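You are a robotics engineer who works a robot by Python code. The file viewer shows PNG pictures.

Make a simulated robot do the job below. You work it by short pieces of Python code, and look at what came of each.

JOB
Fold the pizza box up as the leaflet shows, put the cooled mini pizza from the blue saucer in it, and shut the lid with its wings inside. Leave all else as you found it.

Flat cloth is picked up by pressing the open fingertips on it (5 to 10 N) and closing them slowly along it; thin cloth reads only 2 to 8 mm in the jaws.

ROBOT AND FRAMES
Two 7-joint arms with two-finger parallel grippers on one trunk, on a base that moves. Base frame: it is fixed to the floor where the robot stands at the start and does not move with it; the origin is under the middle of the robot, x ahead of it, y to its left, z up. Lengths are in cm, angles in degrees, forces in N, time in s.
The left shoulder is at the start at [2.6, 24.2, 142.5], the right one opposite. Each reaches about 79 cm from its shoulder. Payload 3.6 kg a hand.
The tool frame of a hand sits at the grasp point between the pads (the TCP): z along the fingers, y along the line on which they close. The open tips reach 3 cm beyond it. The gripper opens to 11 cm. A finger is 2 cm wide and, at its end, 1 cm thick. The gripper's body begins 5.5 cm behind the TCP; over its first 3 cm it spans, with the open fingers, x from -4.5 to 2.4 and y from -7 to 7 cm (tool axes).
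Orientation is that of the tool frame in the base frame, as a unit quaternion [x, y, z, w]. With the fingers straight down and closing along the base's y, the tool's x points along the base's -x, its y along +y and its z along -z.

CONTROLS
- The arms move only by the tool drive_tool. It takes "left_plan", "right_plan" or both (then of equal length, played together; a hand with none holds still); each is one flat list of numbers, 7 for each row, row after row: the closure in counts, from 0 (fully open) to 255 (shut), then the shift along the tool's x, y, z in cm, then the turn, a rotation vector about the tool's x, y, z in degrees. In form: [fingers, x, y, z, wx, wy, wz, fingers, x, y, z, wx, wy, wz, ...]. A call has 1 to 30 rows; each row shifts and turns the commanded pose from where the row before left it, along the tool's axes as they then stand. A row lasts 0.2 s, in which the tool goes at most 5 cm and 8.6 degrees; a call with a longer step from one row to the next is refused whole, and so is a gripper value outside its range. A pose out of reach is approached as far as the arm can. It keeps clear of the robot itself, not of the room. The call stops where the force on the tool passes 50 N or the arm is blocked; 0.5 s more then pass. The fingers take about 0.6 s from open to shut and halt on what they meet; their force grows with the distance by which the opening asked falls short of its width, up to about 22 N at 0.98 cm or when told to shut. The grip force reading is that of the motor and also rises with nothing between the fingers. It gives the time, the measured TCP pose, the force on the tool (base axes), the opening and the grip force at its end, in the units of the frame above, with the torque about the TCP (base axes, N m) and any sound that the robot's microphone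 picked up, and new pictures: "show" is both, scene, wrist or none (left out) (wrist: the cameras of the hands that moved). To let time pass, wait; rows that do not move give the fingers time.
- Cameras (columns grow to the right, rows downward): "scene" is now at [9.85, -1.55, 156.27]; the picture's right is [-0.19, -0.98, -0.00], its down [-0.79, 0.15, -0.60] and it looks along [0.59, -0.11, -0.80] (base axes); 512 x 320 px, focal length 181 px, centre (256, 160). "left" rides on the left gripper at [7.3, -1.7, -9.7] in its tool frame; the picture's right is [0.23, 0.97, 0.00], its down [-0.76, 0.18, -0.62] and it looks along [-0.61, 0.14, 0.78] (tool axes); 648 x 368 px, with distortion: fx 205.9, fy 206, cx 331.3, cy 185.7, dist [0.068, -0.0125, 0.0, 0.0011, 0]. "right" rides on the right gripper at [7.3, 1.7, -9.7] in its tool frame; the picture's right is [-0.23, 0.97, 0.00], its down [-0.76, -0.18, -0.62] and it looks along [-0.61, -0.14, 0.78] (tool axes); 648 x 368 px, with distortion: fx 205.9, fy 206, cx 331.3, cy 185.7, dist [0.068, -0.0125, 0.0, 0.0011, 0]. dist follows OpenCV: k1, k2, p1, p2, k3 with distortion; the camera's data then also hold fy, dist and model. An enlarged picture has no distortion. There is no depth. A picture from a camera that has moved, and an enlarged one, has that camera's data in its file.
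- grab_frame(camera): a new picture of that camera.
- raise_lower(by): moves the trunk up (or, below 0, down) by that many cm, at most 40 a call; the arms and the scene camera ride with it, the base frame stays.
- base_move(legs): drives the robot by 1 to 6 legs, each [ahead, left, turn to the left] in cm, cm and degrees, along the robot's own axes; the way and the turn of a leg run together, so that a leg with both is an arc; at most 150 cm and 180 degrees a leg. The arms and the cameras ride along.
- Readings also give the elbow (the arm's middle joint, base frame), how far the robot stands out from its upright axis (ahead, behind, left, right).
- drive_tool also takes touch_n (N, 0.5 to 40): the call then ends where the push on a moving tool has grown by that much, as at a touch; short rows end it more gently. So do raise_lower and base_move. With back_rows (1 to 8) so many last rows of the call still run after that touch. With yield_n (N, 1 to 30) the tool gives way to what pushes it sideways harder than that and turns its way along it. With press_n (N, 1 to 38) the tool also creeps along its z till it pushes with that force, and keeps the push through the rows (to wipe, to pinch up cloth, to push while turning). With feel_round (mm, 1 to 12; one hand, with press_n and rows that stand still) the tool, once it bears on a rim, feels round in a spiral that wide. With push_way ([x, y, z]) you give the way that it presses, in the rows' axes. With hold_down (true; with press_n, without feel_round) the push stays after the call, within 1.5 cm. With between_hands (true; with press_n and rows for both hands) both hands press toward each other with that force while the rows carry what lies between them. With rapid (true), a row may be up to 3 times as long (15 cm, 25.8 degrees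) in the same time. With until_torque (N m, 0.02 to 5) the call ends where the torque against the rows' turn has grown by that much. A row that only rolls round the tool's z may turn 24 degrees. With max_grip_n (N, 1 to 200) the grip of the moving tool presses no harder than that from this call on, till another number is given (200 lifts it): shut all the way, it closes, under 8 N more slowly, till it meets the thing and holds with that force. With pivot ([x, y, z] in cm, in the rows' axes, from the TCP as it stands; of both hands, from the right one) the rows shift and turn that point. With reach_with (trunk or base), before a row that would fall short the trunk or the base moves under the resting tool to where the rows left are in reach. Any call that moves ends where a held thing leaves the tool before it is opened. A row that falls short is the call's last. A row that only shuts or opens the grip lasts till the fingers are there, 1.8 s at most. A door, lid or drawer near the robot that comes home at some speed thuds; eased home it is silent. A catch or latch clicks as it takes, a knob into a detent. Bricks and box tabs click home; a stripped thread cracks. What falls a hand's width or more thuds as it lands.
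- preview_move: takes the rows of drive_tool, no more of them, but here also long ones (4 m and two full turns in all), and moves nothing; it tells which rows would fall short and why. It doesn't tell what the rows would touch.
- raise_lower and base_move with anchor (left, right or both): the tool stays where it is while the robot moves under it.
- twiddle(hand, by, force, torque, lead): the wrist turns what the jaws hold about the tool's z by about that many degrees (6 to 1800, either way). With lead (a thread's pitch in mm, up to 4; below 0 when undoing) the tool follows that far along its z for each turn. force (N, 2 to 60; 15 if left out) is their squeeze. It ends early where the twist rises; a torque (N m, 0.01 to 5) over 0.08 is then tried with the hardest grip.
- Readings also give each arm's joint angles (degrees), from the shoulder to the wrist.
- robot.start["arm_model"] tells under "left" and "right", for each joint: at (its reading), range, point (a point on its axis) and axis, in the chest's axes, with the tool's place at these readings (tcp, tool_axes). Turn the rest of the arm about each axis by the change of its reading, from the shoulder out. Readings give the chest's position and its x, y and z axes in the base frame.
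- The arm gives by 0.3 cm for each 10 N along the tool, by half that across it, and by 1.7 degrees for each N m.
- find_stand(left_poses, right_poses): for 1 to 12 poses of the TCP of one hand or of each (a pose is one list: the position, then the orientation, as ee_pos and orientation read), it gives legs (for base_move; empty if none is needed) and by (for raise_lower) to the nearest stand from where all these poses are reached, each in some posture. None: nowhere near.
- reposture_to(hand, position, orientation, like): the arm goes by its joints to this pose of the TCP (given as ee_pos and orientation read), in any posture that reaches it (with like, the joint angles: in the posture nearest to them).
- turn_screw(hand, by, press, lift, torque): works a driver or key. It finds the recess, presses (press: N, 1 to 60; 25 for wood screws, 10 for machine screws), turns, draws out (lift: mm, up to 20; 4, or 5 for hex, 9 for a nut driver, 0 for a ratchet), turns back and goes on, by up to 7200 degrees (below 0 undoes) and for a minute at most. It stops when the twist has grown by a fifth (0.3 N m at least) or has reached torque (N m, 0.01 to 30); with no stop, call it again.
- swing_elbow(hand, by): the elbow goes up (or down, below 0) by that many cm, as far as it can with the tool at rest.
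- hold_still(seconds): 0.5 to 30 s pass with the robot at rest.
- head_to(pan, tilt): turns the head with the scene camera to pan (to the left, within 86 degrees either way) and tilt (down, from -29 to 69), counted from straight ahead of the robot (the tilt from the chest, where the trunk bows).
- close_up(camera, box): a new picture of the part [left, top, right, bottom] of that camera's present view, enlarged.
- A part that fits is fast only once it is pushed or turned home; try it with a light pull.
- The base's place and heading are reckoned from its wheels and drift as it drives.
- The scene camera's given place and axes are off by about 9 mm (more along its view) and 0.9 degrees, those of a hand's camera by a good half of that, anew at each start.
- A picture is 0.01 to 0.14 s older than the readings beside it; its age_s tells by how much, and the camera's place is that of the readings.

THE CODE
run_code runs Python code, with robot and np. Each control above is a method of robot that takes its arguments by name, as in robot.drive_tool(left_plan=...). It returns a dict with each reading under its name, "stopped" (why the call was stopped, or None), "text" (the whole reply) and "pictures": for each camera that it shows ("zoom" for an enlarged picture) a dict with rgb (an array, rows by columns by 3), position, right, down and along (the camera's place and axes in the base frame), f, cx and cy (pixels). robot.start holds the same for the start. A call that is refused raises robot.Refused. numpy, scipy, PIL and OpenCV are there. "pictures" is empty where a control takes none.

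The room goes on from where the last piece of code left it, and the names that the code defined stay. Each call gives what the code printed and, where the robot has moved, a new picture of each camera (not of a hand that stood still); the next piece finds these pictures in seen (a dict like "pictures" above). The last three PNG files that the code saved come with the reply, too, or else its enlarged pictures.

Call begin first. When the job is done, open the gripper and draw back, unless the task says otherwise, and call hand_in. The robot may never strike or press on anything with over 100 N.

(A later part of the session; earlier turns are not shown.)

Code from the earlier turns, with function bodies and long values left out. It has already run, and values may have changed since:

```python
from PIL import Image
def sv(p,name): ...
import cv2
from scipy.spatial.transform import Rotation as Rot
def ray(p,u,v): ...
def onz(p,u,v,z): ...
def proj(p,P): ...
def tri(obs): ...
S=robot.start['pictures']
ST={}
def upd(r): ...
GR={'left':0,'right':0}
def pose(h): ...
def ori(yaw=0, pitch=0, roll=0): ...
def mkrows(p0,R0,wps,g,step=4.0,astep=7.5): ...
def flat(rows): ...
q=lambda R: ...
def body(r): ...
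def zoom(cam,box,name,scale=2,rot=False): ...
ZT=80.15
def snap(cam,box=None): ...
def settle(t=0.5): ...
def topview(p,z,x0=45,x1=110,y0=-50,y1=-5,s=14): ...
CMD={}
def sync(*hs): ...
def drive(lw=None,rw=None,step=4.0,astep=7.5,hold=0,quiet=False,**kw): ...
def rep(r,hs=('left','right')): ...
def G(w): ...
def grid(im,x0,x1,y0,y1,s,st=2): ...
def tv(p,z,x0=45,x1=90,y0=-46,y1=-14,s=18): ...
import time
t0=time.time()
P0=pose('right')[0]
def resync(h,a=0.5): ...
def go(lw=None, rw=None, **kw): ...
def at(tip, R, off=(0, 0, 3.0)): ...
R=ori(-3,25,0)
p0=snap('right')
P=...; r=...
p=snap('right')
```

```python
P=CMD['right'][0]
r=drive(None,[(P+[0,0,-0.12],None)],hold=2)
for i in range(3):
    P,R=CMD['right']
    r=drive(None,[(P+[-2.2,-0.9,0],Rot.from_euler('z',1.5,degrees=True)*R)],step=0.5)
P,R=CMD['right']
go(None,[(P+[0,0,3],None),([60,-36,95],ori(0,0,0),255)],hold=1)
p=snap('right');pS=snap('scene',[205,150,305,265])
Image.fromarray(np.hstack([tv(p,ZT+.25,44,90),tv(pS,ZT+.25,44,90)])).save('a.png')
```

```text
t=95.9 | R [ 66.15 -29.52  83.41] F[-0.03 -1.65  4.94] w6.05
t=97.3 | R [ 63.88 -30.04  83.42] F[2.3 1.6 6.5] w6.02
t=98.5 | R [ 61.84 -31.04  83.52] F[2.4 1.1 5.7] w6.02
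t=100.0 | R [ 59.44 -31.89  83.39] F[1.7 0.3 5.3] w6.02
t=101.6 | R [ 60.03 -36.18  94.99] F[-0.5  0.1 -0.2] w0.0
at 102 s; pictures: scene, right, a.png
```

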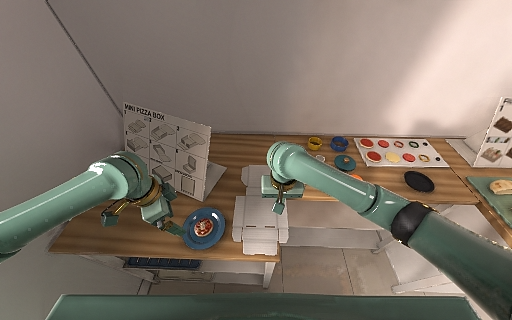

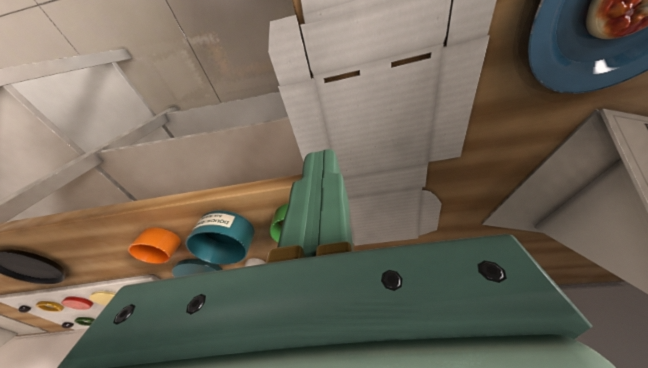

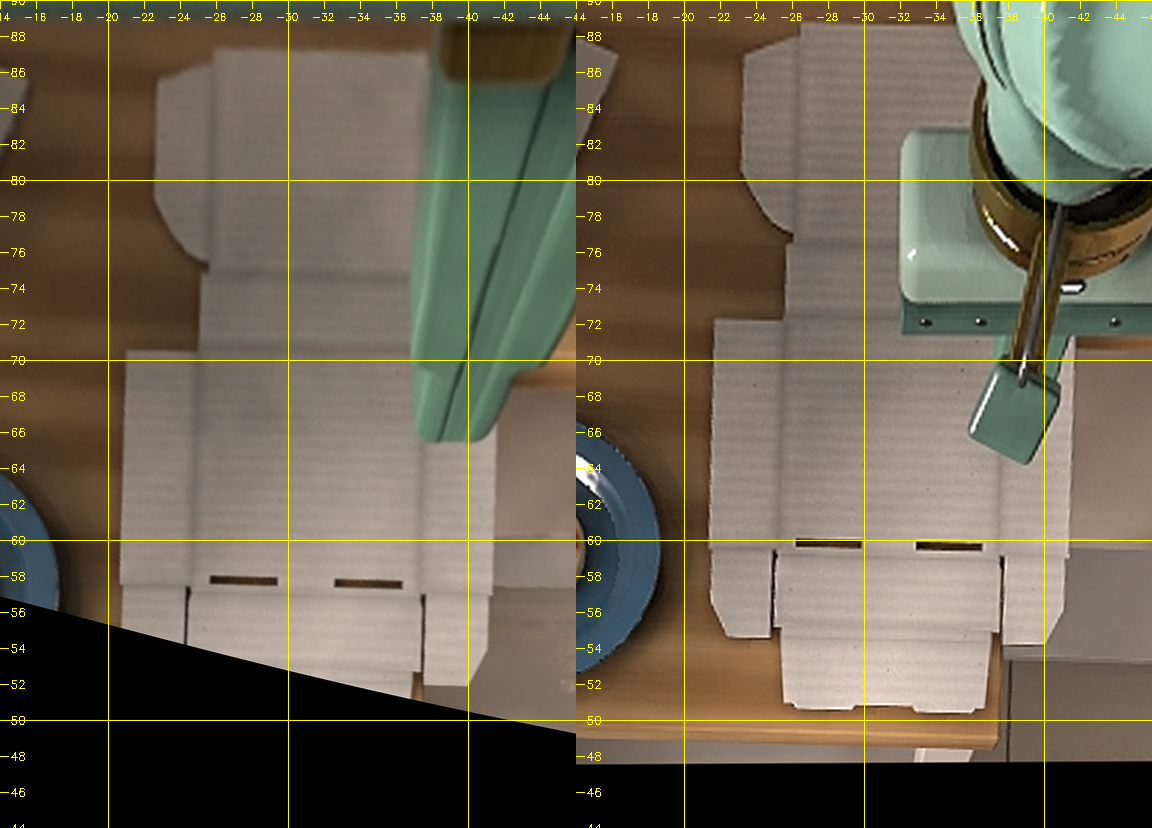

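```python
cal=[]
for P,R in (([57,-33,95],ori(0,0,0)),([63,-31,92],ori(0,-12,0)),([62,-34,92],ori(45,0,0)),([62,-33,90],ori(90,0,0)),([60,-36,97],ori(110,10,0)),([54,-33,88],ori(30,15,0))):
    go(None,[(P,R)],quiet=True); settle(); cal.append(snap('right'))
go(None,[([52,-52,98],ori(20,0,0))]); settle()
pS=snap('scene',[205,155,305,265]); pSf=snap('scene')
print(tri([(S['scene'],255,96),(pSf,211,127)]), tri([(S['scene'],249,155),(pSf,203,201)]))
Image.fromarray(np.vstack([np.hstack([cal[i]['rgb'],cal[i+1]['rgb']]) for i in (0,2,4)])).save('a.png')
```

```text
t=115.6 | R [ 52.03 -52.16  97.94] F[-1.5  0.7  0. ] w0.0
(array([ 82.28, -14.81, 107.03]), [0.12, 0.12]) (array([69.6 , -8.95, 80.35]), [0.25, 0.25])
at 116 s; pictures: scene, right, a.png
```

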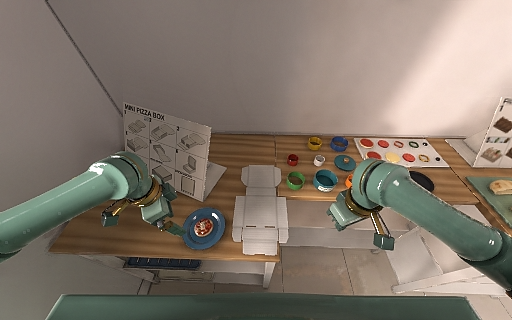

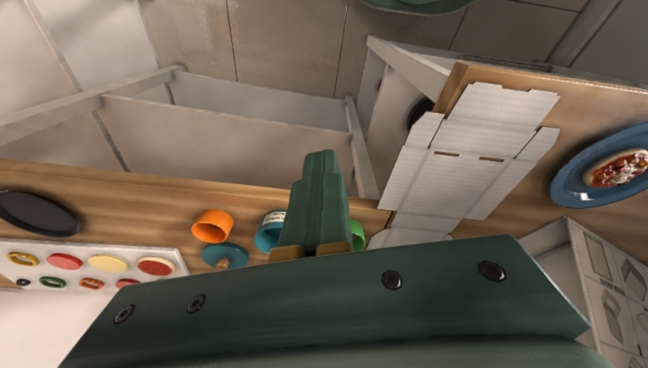

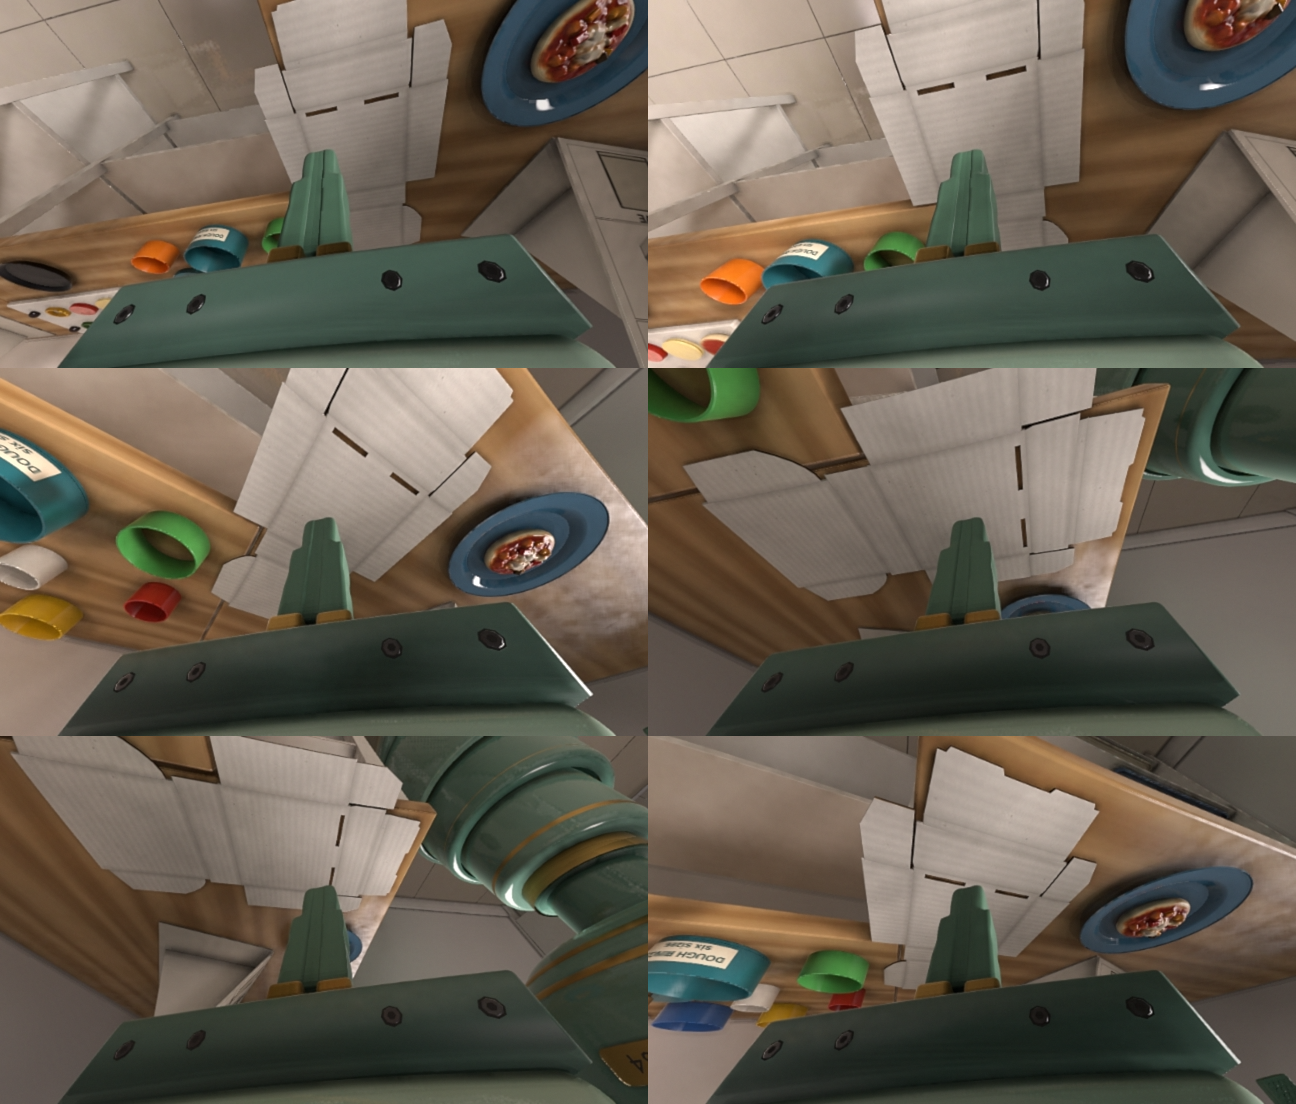

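```python
go([([55,-20,97],ori(-30,0,0),255)],None)
for P,R in (([57,-28,95],ori(0,0,0)),([62,-30,92],ori(0,-12,0)),([61,-28,92],ori(-45,0,0)),([61,-29,90],ori(-90,0,0)),([58,-26,96],ori(-105,10,0)),([54,-29,88],ori(-30,15,0))):
    go([(P,R)],None,quiet=True); settle(); cal.append(snap('left'))
go([([52,-12,98],ori(-30,0,0))],None); settle()
pS=snap('scene',[205,155,305,265])
Image.fromarray(np.vstack([np.hstack([cal[i]['rgb'],cal[i+1]['rgb']]) for i in (6,8,10)])).save('a.png')
pS2=snap('scene',[225,160,300,215]);pS3=snap('scene',[225,205,300,260])
Image.fromarray(np.hstack([tv(pS,ZT+.25,48,92,-44,-18,24)])).save('b.png')
```

```text
t=117.6 | L [ 54.91 -20.2   97.12] F[-0.3 -1.   0.1] w0.0
t=131.3 | L [ 51.9  -11.91  97.91] F[-0.3  0.6  0. ] w0.0
at 132 s; pictures: scene, left, a.png, b.png
```

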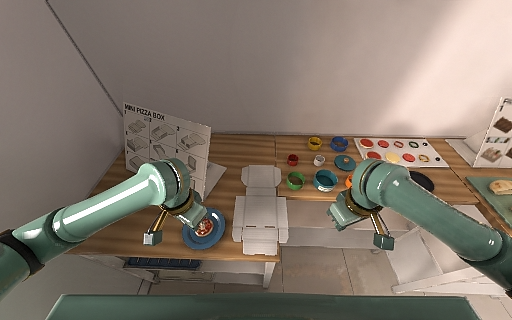

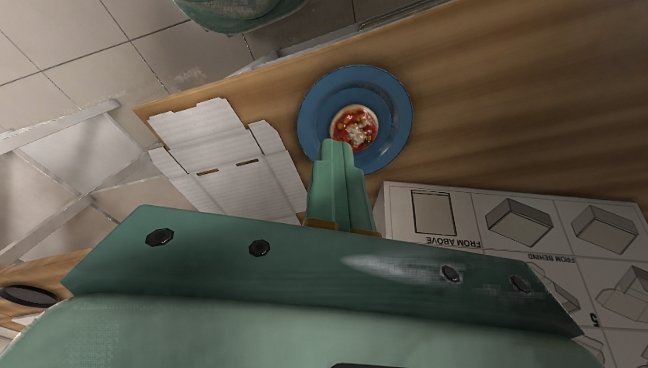

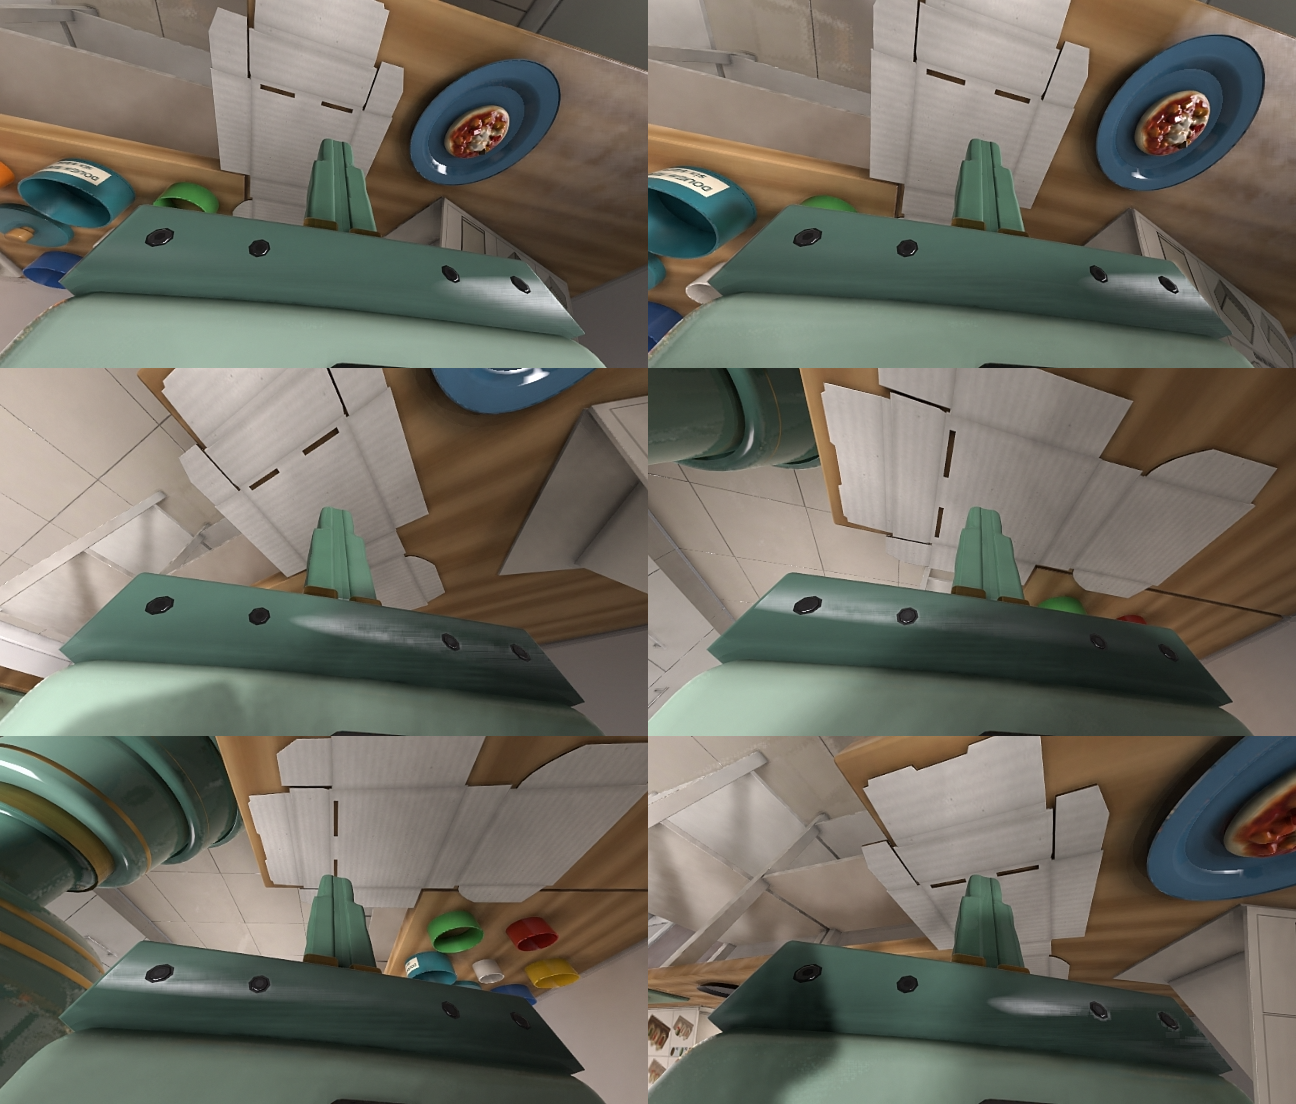

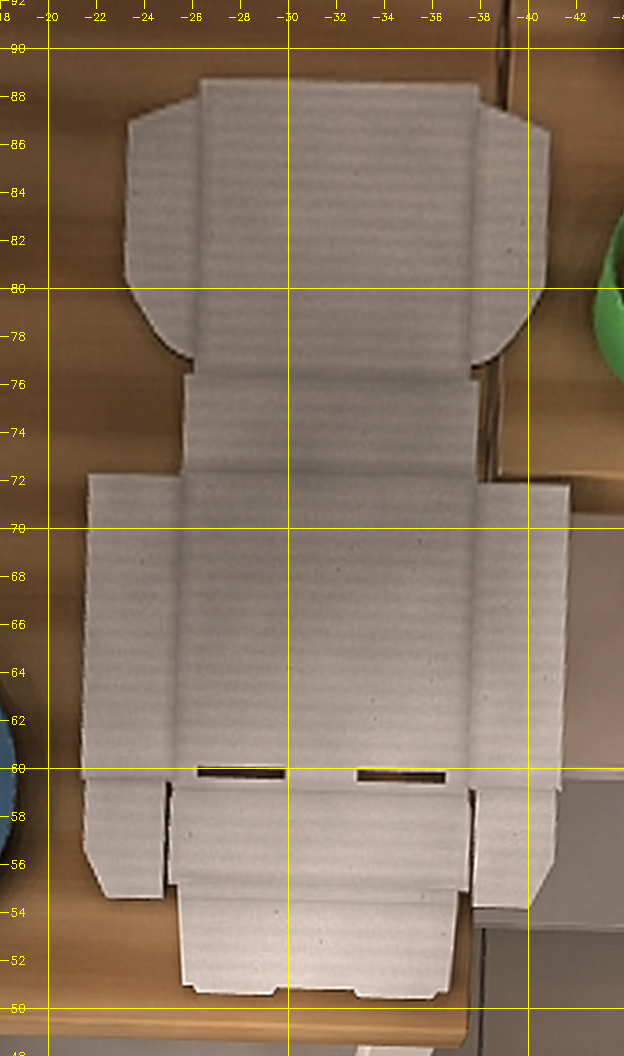

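```python
from scipy.optimize import least_squares
KP=dict(sL=(241,772),sR=(401,777),sLro=(90,475),sLri=(184,476),sRro=(570,486),eL1=(163,897),eL2=(105,896),eR1=(474,907),eR2=(528,908),fL=(183,985),fR=(450,990),t1=(275,991),t2=(355,993),nL=(170,885),nR=(468,891),lL=(201,79),lR=(478,85),wL=(129,122),wR=(550,131),rL=(194,366),rR=(470,371),gL=(168,783),gR=(472,790))
KP={k:np.array([92-v/24,-18-u/24]) for k,(u,v) in KP.items()}
ZB=ZT+0.25
def patch(p,c,h,s=20,z=None):
    z=ZB if z is None else z
    a=np.arange(-int(h*s),int(h*s)+1)/s
    X,Y=np.meshgrid(c[0]+a,c[1]+a,indexing='ij')
    uv=proj(p,np.stack([X.ravel(),Y.ravel(),np.full(X.size,z)],1)).reshape(X.shape+(2,)).astype(np.float32)
    im=cv2.remap(p['rgb'],uv[...,0],uv[...,1],cv2.INTER_CUBIC).astype(np.float32)
    return im[...,2]   # blue channel: white board vs wood
obs=[]
for i,p in enumerate(cal):
    for k,c in KP.items():
        h=2.2 if k in('sL','sR') else 0.9
        T=patch(pS,c,h); c2=c+[-1.9,0.6]
        uv=proj(p,[[c2[0],c2[1],ZB]])[0]
        if not(10<uv[0]<638 and 10<uv[1]<300): continue
        I=patch(p,c2,h+1.2)
        m=cv2.matchTemplate(I,T,cv2.TM_CCOEFF_NORMED); j=np.unravel_index(m.argmax(),m.shape)
        if m.max()<0.85 or min(j)==0 or max(j)==m.shape[0]-1: continue
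        d=(np.array(j)-(m.shape[0]-1)/2)/20
        obs.append((i,k,proj(p,[[c2[0]+d[0],c2[1]+d[1],ZB]])[0]))
for k,c in KP.items(): obs.append((len(cal),k,proj(pS,[[c[0],c[1],ZB]])[0]))
allv=cal+[pS]
print(len(obs),[sum(o[0]==i for o in obs) for i in range(len(allv))])
def corr(p,x):
    q=dict(p); M=np.stack([p['right'],p['down'],p['along']],1)
    M2=M@Rot.from_rotvec(np.radians(x[3:6])).as_matrix()
    q['position']=np.array(p['position'])+M@x[:3]; q['right'],q['down'],q['along']=M2.T
    return q
keys=list(KP); ci={'right':0,'left':1,'scene':2}
def res(x):
    r=[]; vs=[corr(p,x[6*ci[p['cam']]:6*ci[p['cam']]+6]) for p in allv]
    for i,k,uv in obs:
        j=keys.index(k); P=onz(vs[i],uv[0],uv[1],ZB)
        r+=list((P[:2]-x[18+2*j:20+2*j])/0.06)
    r+=list(x[:12]/0.4)+list(x[12:18]/0.8)
    return np.array(r)
x0=np.concatenate([np.zeros(18)]+[KP[k]+[-1.9,0.6] for k in keys])
sol=least_squares(res,x0,loss='soft_l1'); x=sol.x
CAL={c:x[6*i:6*i+6] for c,i in ci.items()}; print(CAL)
r=res(x)[:-18].reshape(-1,2)*0.06
for i in range(len(allv)):
    m=np.array([o[0]==i for o in obs]); print(i,m.sum(),r[m].mean(0),np.median(np.abs(r[m]),0))
KW={k:x[18+2*j:20+2*j] for j,k in enumerate(keys)}; print(KW)
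```

```text
193 [15, 10, 13, 14, 14, 19, 12, 10, 14, 19, 14, 16, 23]
{'right': array([ 0.47, -0.44,  0.59, -0.19,  0.38, -0.05]), 'left': array([-0.11,  0.28,  0.38, -0.06,  0.13,  0.18]), 'scene': array([-0.05,  0.69, -1.35, -0.65, -0.6 ,  0.26])}
0 15 [-0.01 -0.01] [0.02 0.02]
1 10 [-0.01  0.  ] [0.02 0.02]
2 13 [-0.02  0.01] [0.02 0.02]
3 14 [-0.04  0.01] [0.03 0.03]
4 14 [0.03 0.06] [0.03 0.06]
5 19 [-0.01  0.04] [0.02 0.02]
6 12 [-0.05 -0.03] [0.05 0.04]
7 10 [0.07 0.05] [0.06 0.05]
8 14 [ 0.02 -0.06] [0.02 0.06]
9 19 [0.04 0.05] [0.04 0.03]
10 14 [ 0.01 -0.01] [0.02 0.01]
11 16 [-0.01 -0.04] [0.03 0.04]
12 23 [-0. -0.] [0.01 0.01]
{'sL': array([ 57.78, -27.21]), 'sR': array([ 57.57, -33.89]), 'sLro': array([ 70.15, -20.86]), 'sLri': array([ 70.09, -24.8 ]), 'sRro': array([ 69.67, -40.89]), 'eL1': array([ 52.56, -23.96]), 'eL2': array([ 52.61, -21.52]), 'eR1': array([ 52.16, -36.98]), 'eR2': array([ 52.11, -39.25]), 'fL': array([ 48.88, -24.79]), 'fR': array([ 48.68, -35.99]), 't1': array([ 48.64, -28.66]), 't2': array([ 48.55, -32.  ]), 'nL': array([ 53.06, -24.25]), 'nR': array([ 52.82, -36.73]), 'lL': array([ 86.54, -25.48]), 'lR': array([ 86.17, -36.93]), 'wL': array([ 84.77, -22.48]), 'wR': array([ 84.28, -39.96]), 'rL': array([ 74.64, -25.21]), 'rR': array([ 74.4 , -36.66]), 'gL': array([ 57.32, -24.17]), 'gR': array([ 57.06, -36.85])}
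at 132 s; pictures: none, as the robot has not moved
```

```python
def C(p): return corr(p,CAL[p['cam']])
def shot(cam,box=None): return C(snap(cam,box))
# box frame: origin midway between slots' centre, u ahead, v left
ang=np.degrees(np.arctan2(*( (KW['lL']+KW['lR'])/2-(KW['fL']+KW['fR'])/2)[::-1])); print(ang, np.degrees(np.arctan2(-(KW['sLro']-KW['sRro'])[0],(KW['sLro']-KW['sRro'])[1])))
BOX=dict(o=np.array([*(KW['sL']+KW['sR'])/2,ZT]),a=ang)
def B(u,v,w=0): return BOX['o']+Rot.from_euler('z',BOX['a'],degrees=True).apply([u,v,w])
def iB(P): return Rot.from_euler('z',-BOX['a'],degrees=True).apply(np.array(P)-BOX['o'])
def bview(p,w,u0,u1,v0,v1,s):
    U,V=np.meshgrid(u1-np.arange(int((u1-u0)*s))/s,v1-np.arange(int((v1-v0)*s))/s,indexing='ij')
    P=BOX['o']+Rot.from_euler('z',BOX['a'],degrees=True).apply(np.stack([U.ravel(),V.ravel(),np.full(U.size,w)],1))
    uv=proj(p,P).reshape(U.shape+(2,)).astype(np.float32)
    im=cv2.remap(p['rgb'],uv[...,0],uv[...,1],cv2.INTER_CUBIC)
    for x in range(int(np.ceil(u0)),int(u1)+1):
        v=int((u1-x)*s); cv2.line(im,(0,v),(10,v),(255,255,0),1); cv2.putText(im,str(x),(12,v+4),0,0.4,(255,255,0),1)
    for y in range(int(np.ceil(v0)),int(v1)+1):
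        u=int((v1-y)*s); cv2.line(im,(u,0),(u,10),(255,255,0),1); cv2.putText(im,str(y),(u-6,22),0,0.4,(255,255,0),1)
    return im
def enh(im): return np.clip((im.astype(float)-80)*2.2,0,255).astype(np.uint8)
Image.fromarray(bview(C(pS3),0.25,-10,6,-11,11,50)).save('a.png')
Image.fromarray(bview(C(pS2),0.25,10,30,-11,11,50)).save('b.png')
print(BOX)
```

```text
-1.2445540581566021 -1.3937006080123513
{'o': array([ 57.67, -30.55,  80.15]), 'a': np.float64(-1.2445540581566021)}
at 132 s; pictures: a.png, b.png
```

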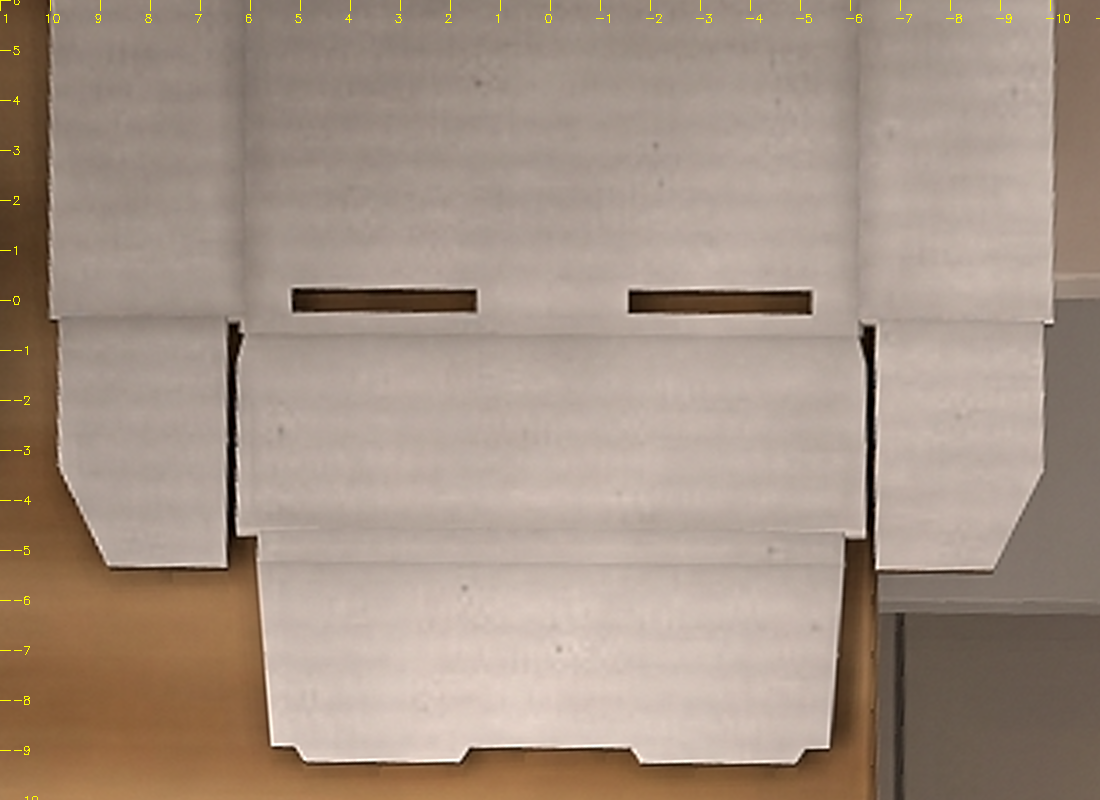

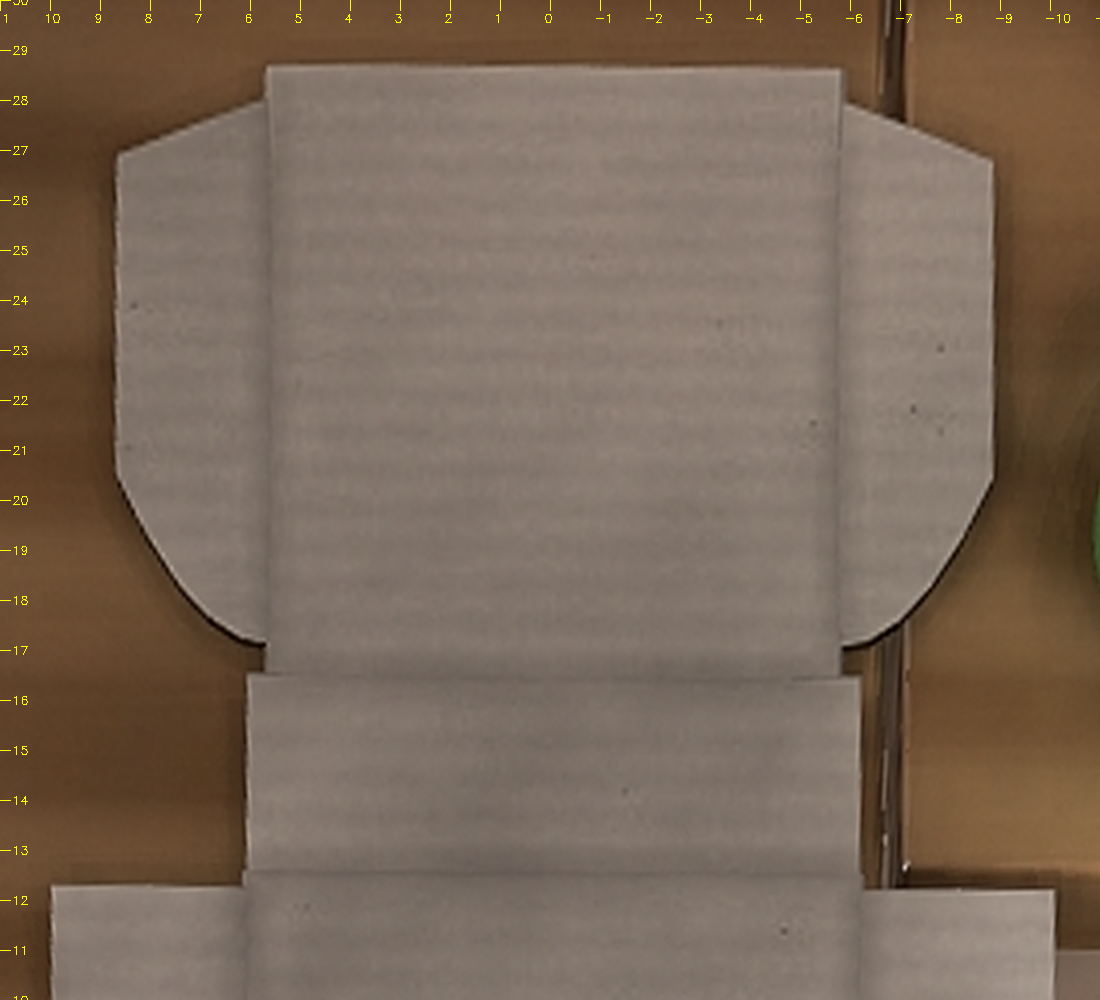

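```python
BOX['o']=B(0,-0.05,0); BOX['a']=-1.3
T=0.25
def rot_about(P,pt,ax,deg):
    return Rot.from_rotvec(np.radians(deg)*np.array(ax,float)).apply(np.array(P,float)-pt)+pt
def model(A,wo=0.0):
    # panels in box frame (mid-plane + wo), A: fold angles
    g=lambda k:A.get(k,0.0); m=T/2; w=m+wo
    mk=lambda L:np.array([[a,b,w] for a,b in L],float)
    out={'base':mk([(-.7,6.15),(12.55,6.15),(12.55,-6.15),(-.7,-6.15)])}
    for s,n in((1,'L'),(-1,'R')):
        out['slot'+n]=mk([(-.24,s*1.5),(.24,s*1.5),(.24,s*5.2),(-.24,s*5.2)])
        f=lambda P:rot_about(P,[0,s*6.15,m],[s,0,0],g('s'+n))
        out['s'+n]=f(mk([(-.38,s*6.15),(12.25,s*6.15),(12.25,s*10.03),(-.38,s*10.03)]))
        out['e'+n]=f(rot_about(mk([(-.38,s*6.5),(-.38,s*9.85),(-3.35,s*9.85),(-5.37,s*8.85),(-5.37,s*6.5)]),[-.38,0,m],[0,1,0],g('e'+n)))
    f1=lambda P:rot_about(P,[-.7,0,m],[0,1,0],g('f'))
    f2=lambda P:f1(rot_about(P,[-4.6,0,m],[0,1,0],g('t')))
    f3=lambda P:f2(rot_about(P,[-5.27,0,m],[0,1,0],g('i')))
    out['f']=f1(mk([(-.7,6.15),(-4.6,6.28),(-4.6,-6.28),(-.7,-6.15)]))
    out['t']=f2(mk([(-4.6,5.85),(-5.27,5.85),(-5.27,-5.85),(-4.6,-5.85)]))
    out['i']=f3(mk([(-5.27,5.85),(-8.93,5.55),(-8.93,5.05),(-9.25,4.9),(-9.25,1.8),(-8.93,1.6),(-8.93,-1.6),(-9.25,-1.8),(-9.25,-4.9),(-8.93,-5.05),(-8.93,-5.55),(-5.27,-5.85)]))
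    b1=lambda P:rot_about(P,[12.55,0,m],[0,-1,0],g('b'))
    b2=lambda P:b1(rot_about(P,[16.48,0,m],[0,-1,0],g('l')))
    out['b']=b1(mk([(12.55,6.1),(16.48,6.1),(16.48,-6.1),(12.55,-6.1)]))
    out['l']=b2(mk([(16.48,5.72),(28.65,5.72),(28.65,-5.72),(16.48,-5.72)]))
    for s,n in((1,'L'),(-1,'R')):
        out['w'+n]=b2(rot_about(mk([(17.1,s*5.72),(17.25,s*6.4),(17.8,s*7.15),(19,s*8.0),(20.5,s*8.75),(26.85,s*8.75),(28.0,s*5.72)]),[0,s*5.72,m],[s,0,0],g('w'+n)))
    return out
ANG={}
def BW(P): return BOX['o']+Rot.from_euler('z',BOX['a'],degrees=True).apply(P)
def overlay(p,A=None,scale=2,wo=T/2,only=None,rot=None):
    A=ANG if A is None else A
    im=cv2.resize(p['rgb'],None,fx=scale,fy=scale,interpolation=cv2.INTER_CUBIC)
    for k,P in model(A,wo).items():
        if only and k not in only: continue
        P=BW(P); Q=np.concatenate([np.linspace(P[i],P[(i+1)%len(P)],8) for i in range(len(P))])
        dep=(Q-p['position'])@p['along']
        uv=(proj(p,Q)+0.5)*scale-0.5
        for j in range(len(Q)-1):
            if dep[j]>2 and dep[j+1]>2 and np.abs(uv[j:j+2]).max()<5000:
                cv2.line(im,tuple((uv[j]*16).astype(int)),tuple((uv[j+1]*16).astype(int)),(255,0,255),1,cv2.LINE_AA,4)
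    if (p['cam']!='scene' if rot is None else rot): im=im[::-1,::-1]
    return np.ascontiguousarray(im)
def save(im,n): Image.fromarray(im).save(n)
def bo(yaw=0,pitch=0,roll=0): return ori(yaw+BOX['a'],pitch,roll)
def touch(h,d,dist=1.5,n=2.0,step=0.2):
    P,R=CMD[h]; w=[(P+np.array(d,float)*dist,None)]
    r=drive(w if h=='left' else None,w if h=='right' else None,step=step,touch_n=n,quiet=True)
    return r
def holddown(h,n=8):
    P,R=CMD[h]; w=[(P,None,None,5)]
    pw=[float(a) for a in R.inv().apply([0,0,-1])]
    return drive(w if h=='left' else None,w if h=='right' else None,press_n=n,hold_down=True,push_way=pw)
R=bo(-90,15,0)
go([(at(B(6,1.5,6),R,(0.9,0,3)),R,G(6)),(at(B(6,1.5,1),R,(0.9,0,3)),R)],None,hold=1)
touch('left',[0,0,-1]); print(iB(pose('left')[0]+pose('left')[1].apply([0.9,0,3])))
r=holddown('left',8)
R=bo(90,40,0)
go(None,[(at(B(5,-14,6),R,(-0.9,0,3)),R,255),(at(B(5,-12,-1.5),R,(-0.9,0,3)),R)],hold=1); body(ST)
save(overlay(shot('left')),'a.png')
```

```text
t=134.5 | L [ 63.74 -29.29  84.01] F[ 0.1 -0.4  0.1] w5.98
t=136.1 | L [ 63.83 -29.22  83.51] F[-0.4  0.6  2.3] w5.96
   > stopped in row 6 (left hand): the force on the tool changed by as much as was asked; the commanded pose now lies on the row's line, as far along as the tool got
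[6.13 1.61 0.23]
t=137.3 | L [ 63.84 -29.22  83.49] F[-2.18  1.06  6.71] w5.96
t=140.6 | R [ 62.39 -45.16  80.41] F[ 0.5  0.3 -0.4] w0.0
   trunk travel left (down, up) [-41.2, 35.1]
   robot x, y, heading [21.53, -30.21, 0.4]
   stands out [48.0, 32.6, 32.7, 38.4]
   chest position [23.76, -30.11, 129.78]
   chest axes [[0.9978, 0.0073, -0.0654], [-0.0073, 1.0, 0.0], [0.0654, 0.0005, 0.9979]]
   left_elbow [42.74, -4.7, 103.55]
   right_elbow [34.0, -62.13, 100.33]
   left_joint angles [33.6, 6.1, -50.6, 76.0, 66.8, -97.4, -16.6]
   right_joint angles [13.8, 15.8, -14.5, 78.0, 85.8, -93.4, -56.4]
at 141 s; pictures: scene, right, left, a.png
```

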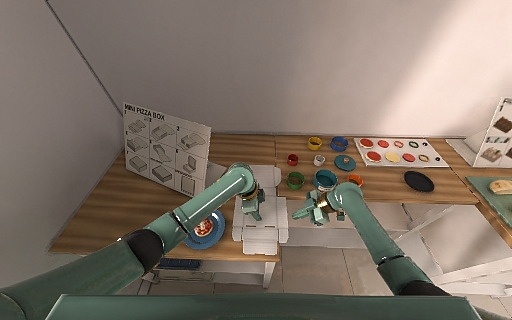

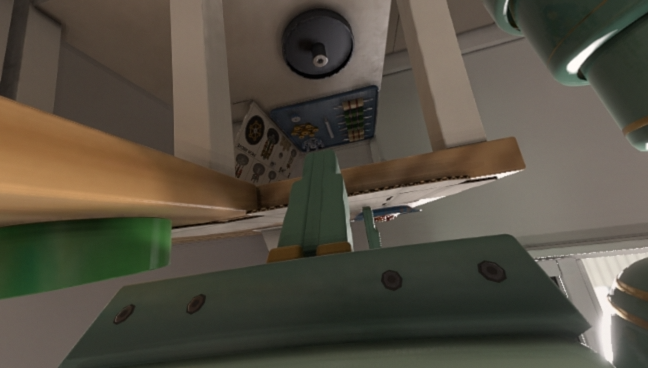

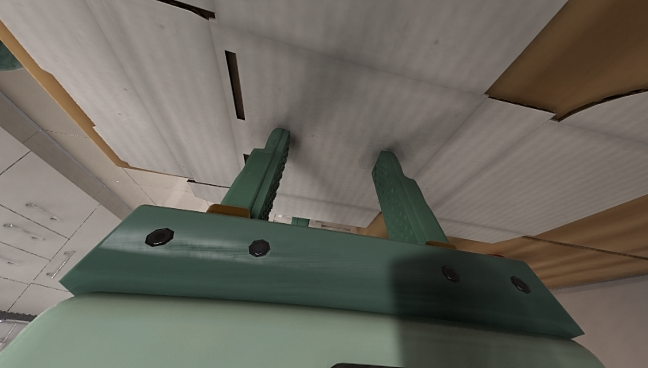

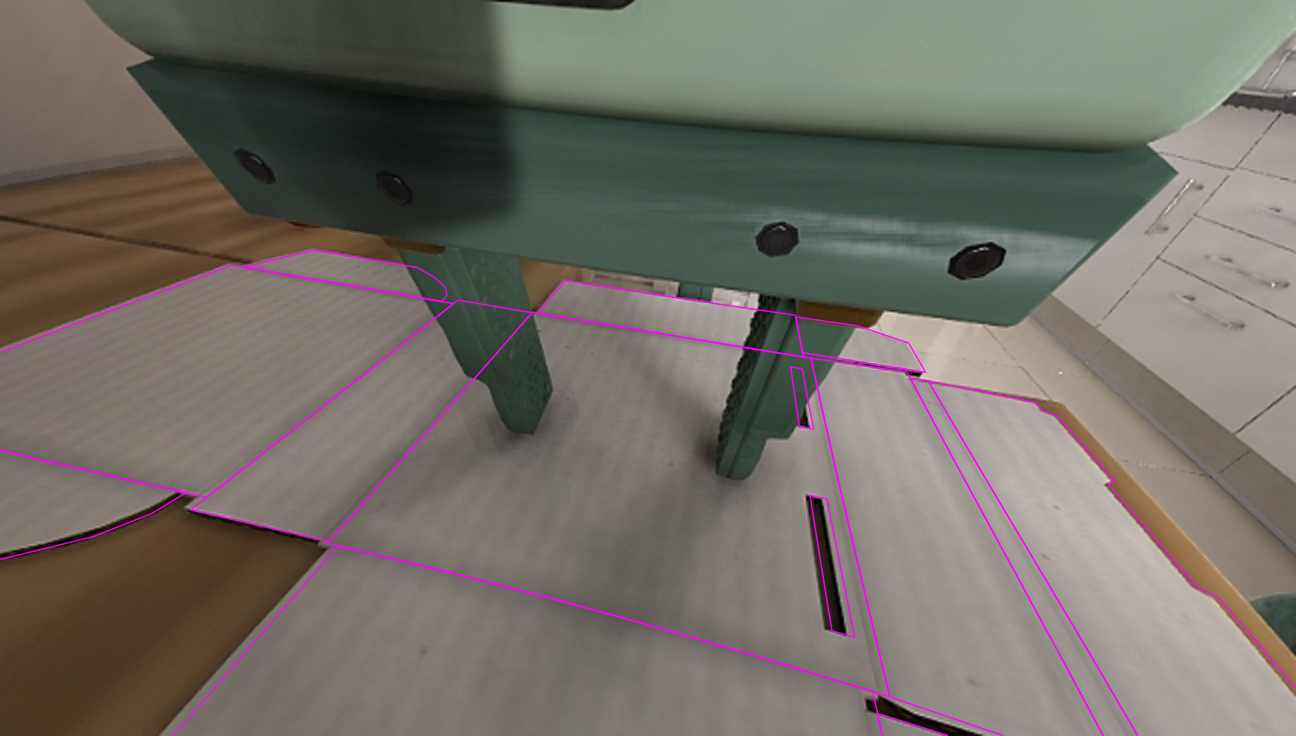

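```python
def sidept(s,th,r,u):
    t=np.radians(th); return B(u,s*(6.15+r*np.cos(t)+0.125*np.sin(t)),0.125+r*np.sin(t)-0.125*np.cos(t))
R=bo(90,40,0); c=(-0.9,0,3)
w=[(at(B(5,-9.0,-1.5),R,c),R),(at(B(5,-8.5,1.0),R,c),R)]+[(at(sidept(-1,t,2.6,5),R,c),R) for t in (35,45,55)]
r=drive(None,w,step=0.5,hold=3)
p1=shot('scene',[225,185,305,260]); pl1=shot('left')
r=drive(None,[(at(B(5,-12,1.0),R,c),R)],step=0.7,hold=3)
p2=shot('scene',[225,185,305,260]); pl2=shot('left')
save(np.hstack([overlay(p1,dict(sR=55),only=['sR','eR','base']),overlay(p2,dict(sR=30),only=['sR','eR','base'])]),'a.png')
```

```text
t=144.5 | R [ 62.29 -41.28  84.1 ] F[-0.05 -4.63 -1.82] w0.0
t=146.6 | R [ 62.17 -45.16  82.91] F[0.03 0.28 0.06] w0.0
at 147 s; pictures: scene, right
```

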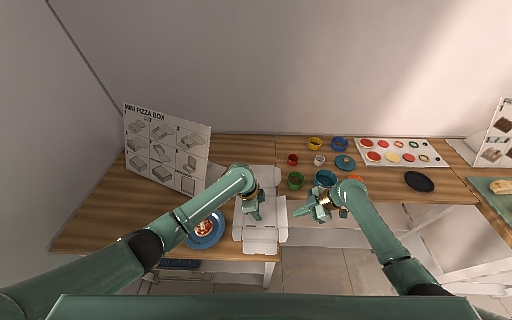

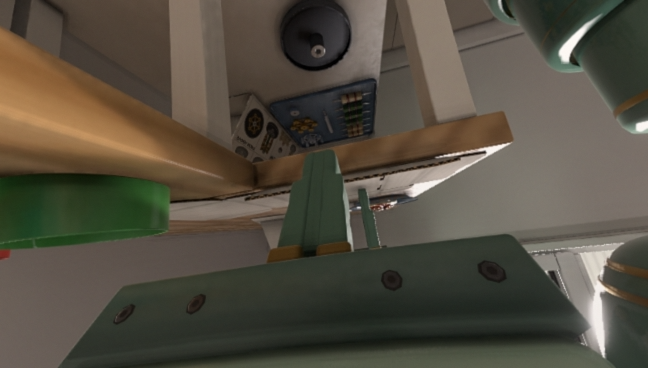

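View /workdir/runs/start0/a.png

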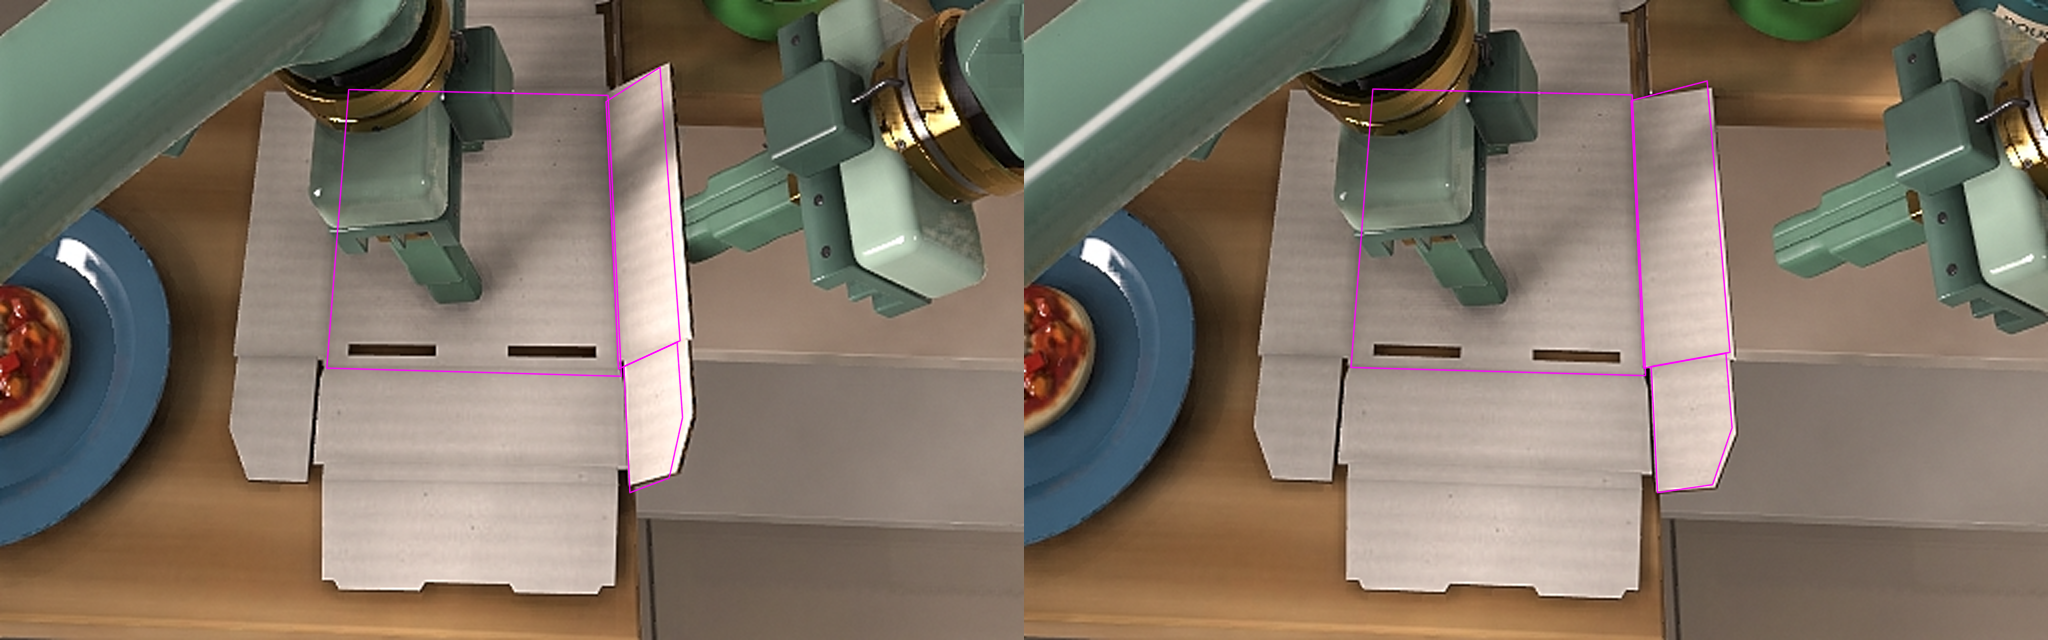

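```python
def save(im,n,mx=1500):
    if im.shape[1]>mx: im=cv2.resize(im,None,fx=mx/im.shape[1],fy=mx/im.shape[1],interpolation=cv2.INTER_AREA)
    Image.fromarray(im).save(n)
def edgescore(ps,A,keys,edges=None):
    sc=0
    for p in ps:
        if 'gx' not in p:
            g=cv2.GaussianBlur(p['rgb'].astype(np.float32),(0,0),1.0)
            p['gx']=cv2.Sobel(g,cv2.CV_32F,1,0);p['gy']=cv2.Sobel(g,cv2.CV_32F,0,1)
        H,W=p['rgb'].shape[:2]
        for wo in (T/2,-T/2):
            M=model(A,wo)
            for k in keys:
                P=BW(M[k]); Q=np.concatenate([np.linspace(P[i],P[(i+1)%len(P)],max(4,int(4*np.linalg.norm(P[i]-P[(i+1)%len(P)])))) for i in range(len(P))])
                uv=proj(p,Q); t=np.gradient(uv,axis=0); n=np.stack([-t[:,1],t[:,0]],1); n/=np.linalg.norm(n,axis=1,keepdims=True)+1e-9
                m=(uv[:,0]>1)&(uv[:,0]<W-2)&(uv[:,1]>1)&(uv[:,1]<H-2)&((Q-p['position'])@p['along']>2)
                if not m.any(): continue
                u32=uv[m].astype(np.float32)
                gx=cv2.remap(p['gx'],u32[:,:1],u32[:,1:],cv2.INTER_LINEAR)[:,0];gy=cv2.remap(p['gy'],u32[:,:1],u32[:,1:],cv2.INTER_LINEAR)[:,0]
                sc+=np.sqrt(np.abs(gx*n[m,:1]+gy*n[m,1:]).max(1)).sum()
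    return sc
def fitang(ps,k,keys,lo,hi,st=1.0,A=None):
    A=ANG if A is None else A
    a=np.arange(lo,hi+.01,st); s=[edgescore(ps,{**A,k:t},keys) for t in a]
    A[k]=float(a[np.argmax(s)]); return A[k]
print(fitang([p1,pl1],'sR',['sR','eR'],20,70),fitang([p2,pl2],'sR',['sR','eR'],5,50))
holddown('left',15)
R=bo(90,40,0); c=(-0.9,0,3)
w=[(at(B(5,-9.0,0.6),R,c),R)]+[(at(sidept(-1,t,3.0,5),R,c),R) for t in (35,45,55,65,75,85,95,105,112)]
r=drive(None,w,step=0.5,hold=3)
p1=shot('scene',[225,185,305,260]); pl1=shot('left')
r=drive(None,[(at(sidept(-1,t,3.0,5),R,c),R) for t in (100,85,70)]+[(at(B(5,-11,3.0),R,c),R)],step=0.7,hold=3)
p2=shot('scene',[225,185,305,260]); pl2=shot('left'); pr2=shot('right')
a1=fitang([p1,pl1],'sR',['sR','eR'],80,125); o1=overlay(p1,only=['sR','eR','base'])
print(a1,fitang([p2,pl2,pr2],'sR',['sR','eR'],50,110))
save(np.hstack([o1,overlay(p2,only=['sR','eR','base'])]),'a.png')
```

```text
48.0 21.0
t=147.8 | L [ 63.7  -29.29  83.36] F[-3.18  2.09 14.04] w5.99
t=153.5 | R [ 62.48 -38.48  84.98] F[ 0.11 -3.62  0.95] w0.0
t=157.0 | R [ 62.13 -44.48  84.83] F[-0.17  0.09  0.21] w0.0
113.0 70.0
at 157 s; pictures: scene, right, a.png
```

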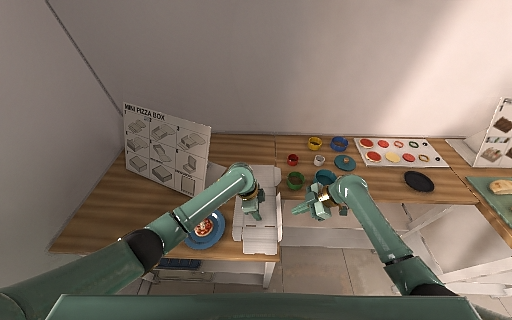

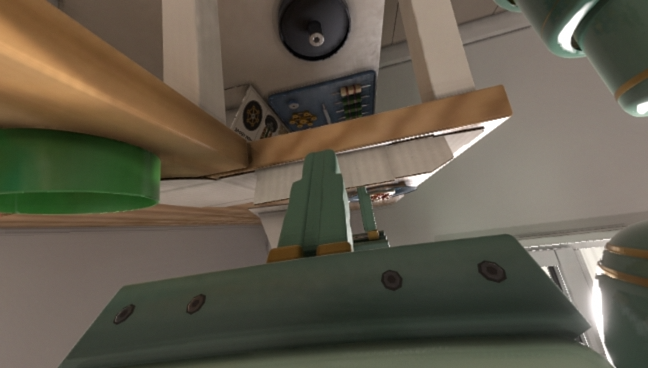

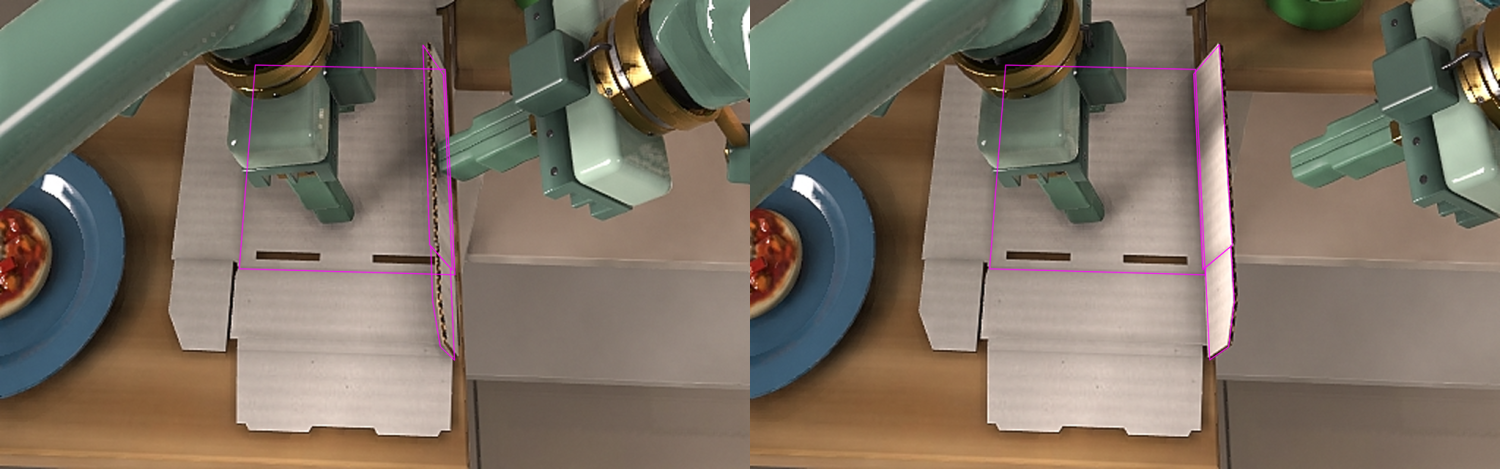

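```python
R=bo(90,35,0)
w=[(at(sidept(-1,t,3.0,5),R,c),R) for t in (70,85,100,112,122,131,138)]
r=drive(None,w,step=0.6,hold=3)
p1=shot('scene',[225,185,305,260]); pl1=shot('left')
r=drive(None,[(at(sidept(-1,t,3.0,5),R,c),R) for t in (125,110,95,80)]+[(at(B(5,-11,3.5),R,c),R)],step=0.7,hold=3)
p2=shot('scene',[225,185,305,260]); pl2=shot('left'); pr2=shot('right')
a1=fitang([p1,pl1],'sR',['sR','eR'],115,150); o1=overlay(p1,only=['sR','eR','base'])
print(a1,fitang([p2,pl2,pr2],'sR',['sR','eR'],50,110))
save(np.hstack([o1,overlay(p2,only=['sR','eR','base'])]),'a.png')
```

```text
t=160.9 | R [ 62.4  -37.27  84.34] F[-2.87 -4.14  3.24] w0.0
t=164.4 | R [ 62.35 -44.27  85.47] F[-0.11 -0.15 -0.07] w0.0
135.0 94.0
at 164 s; pictures: scene, right, a.png
```

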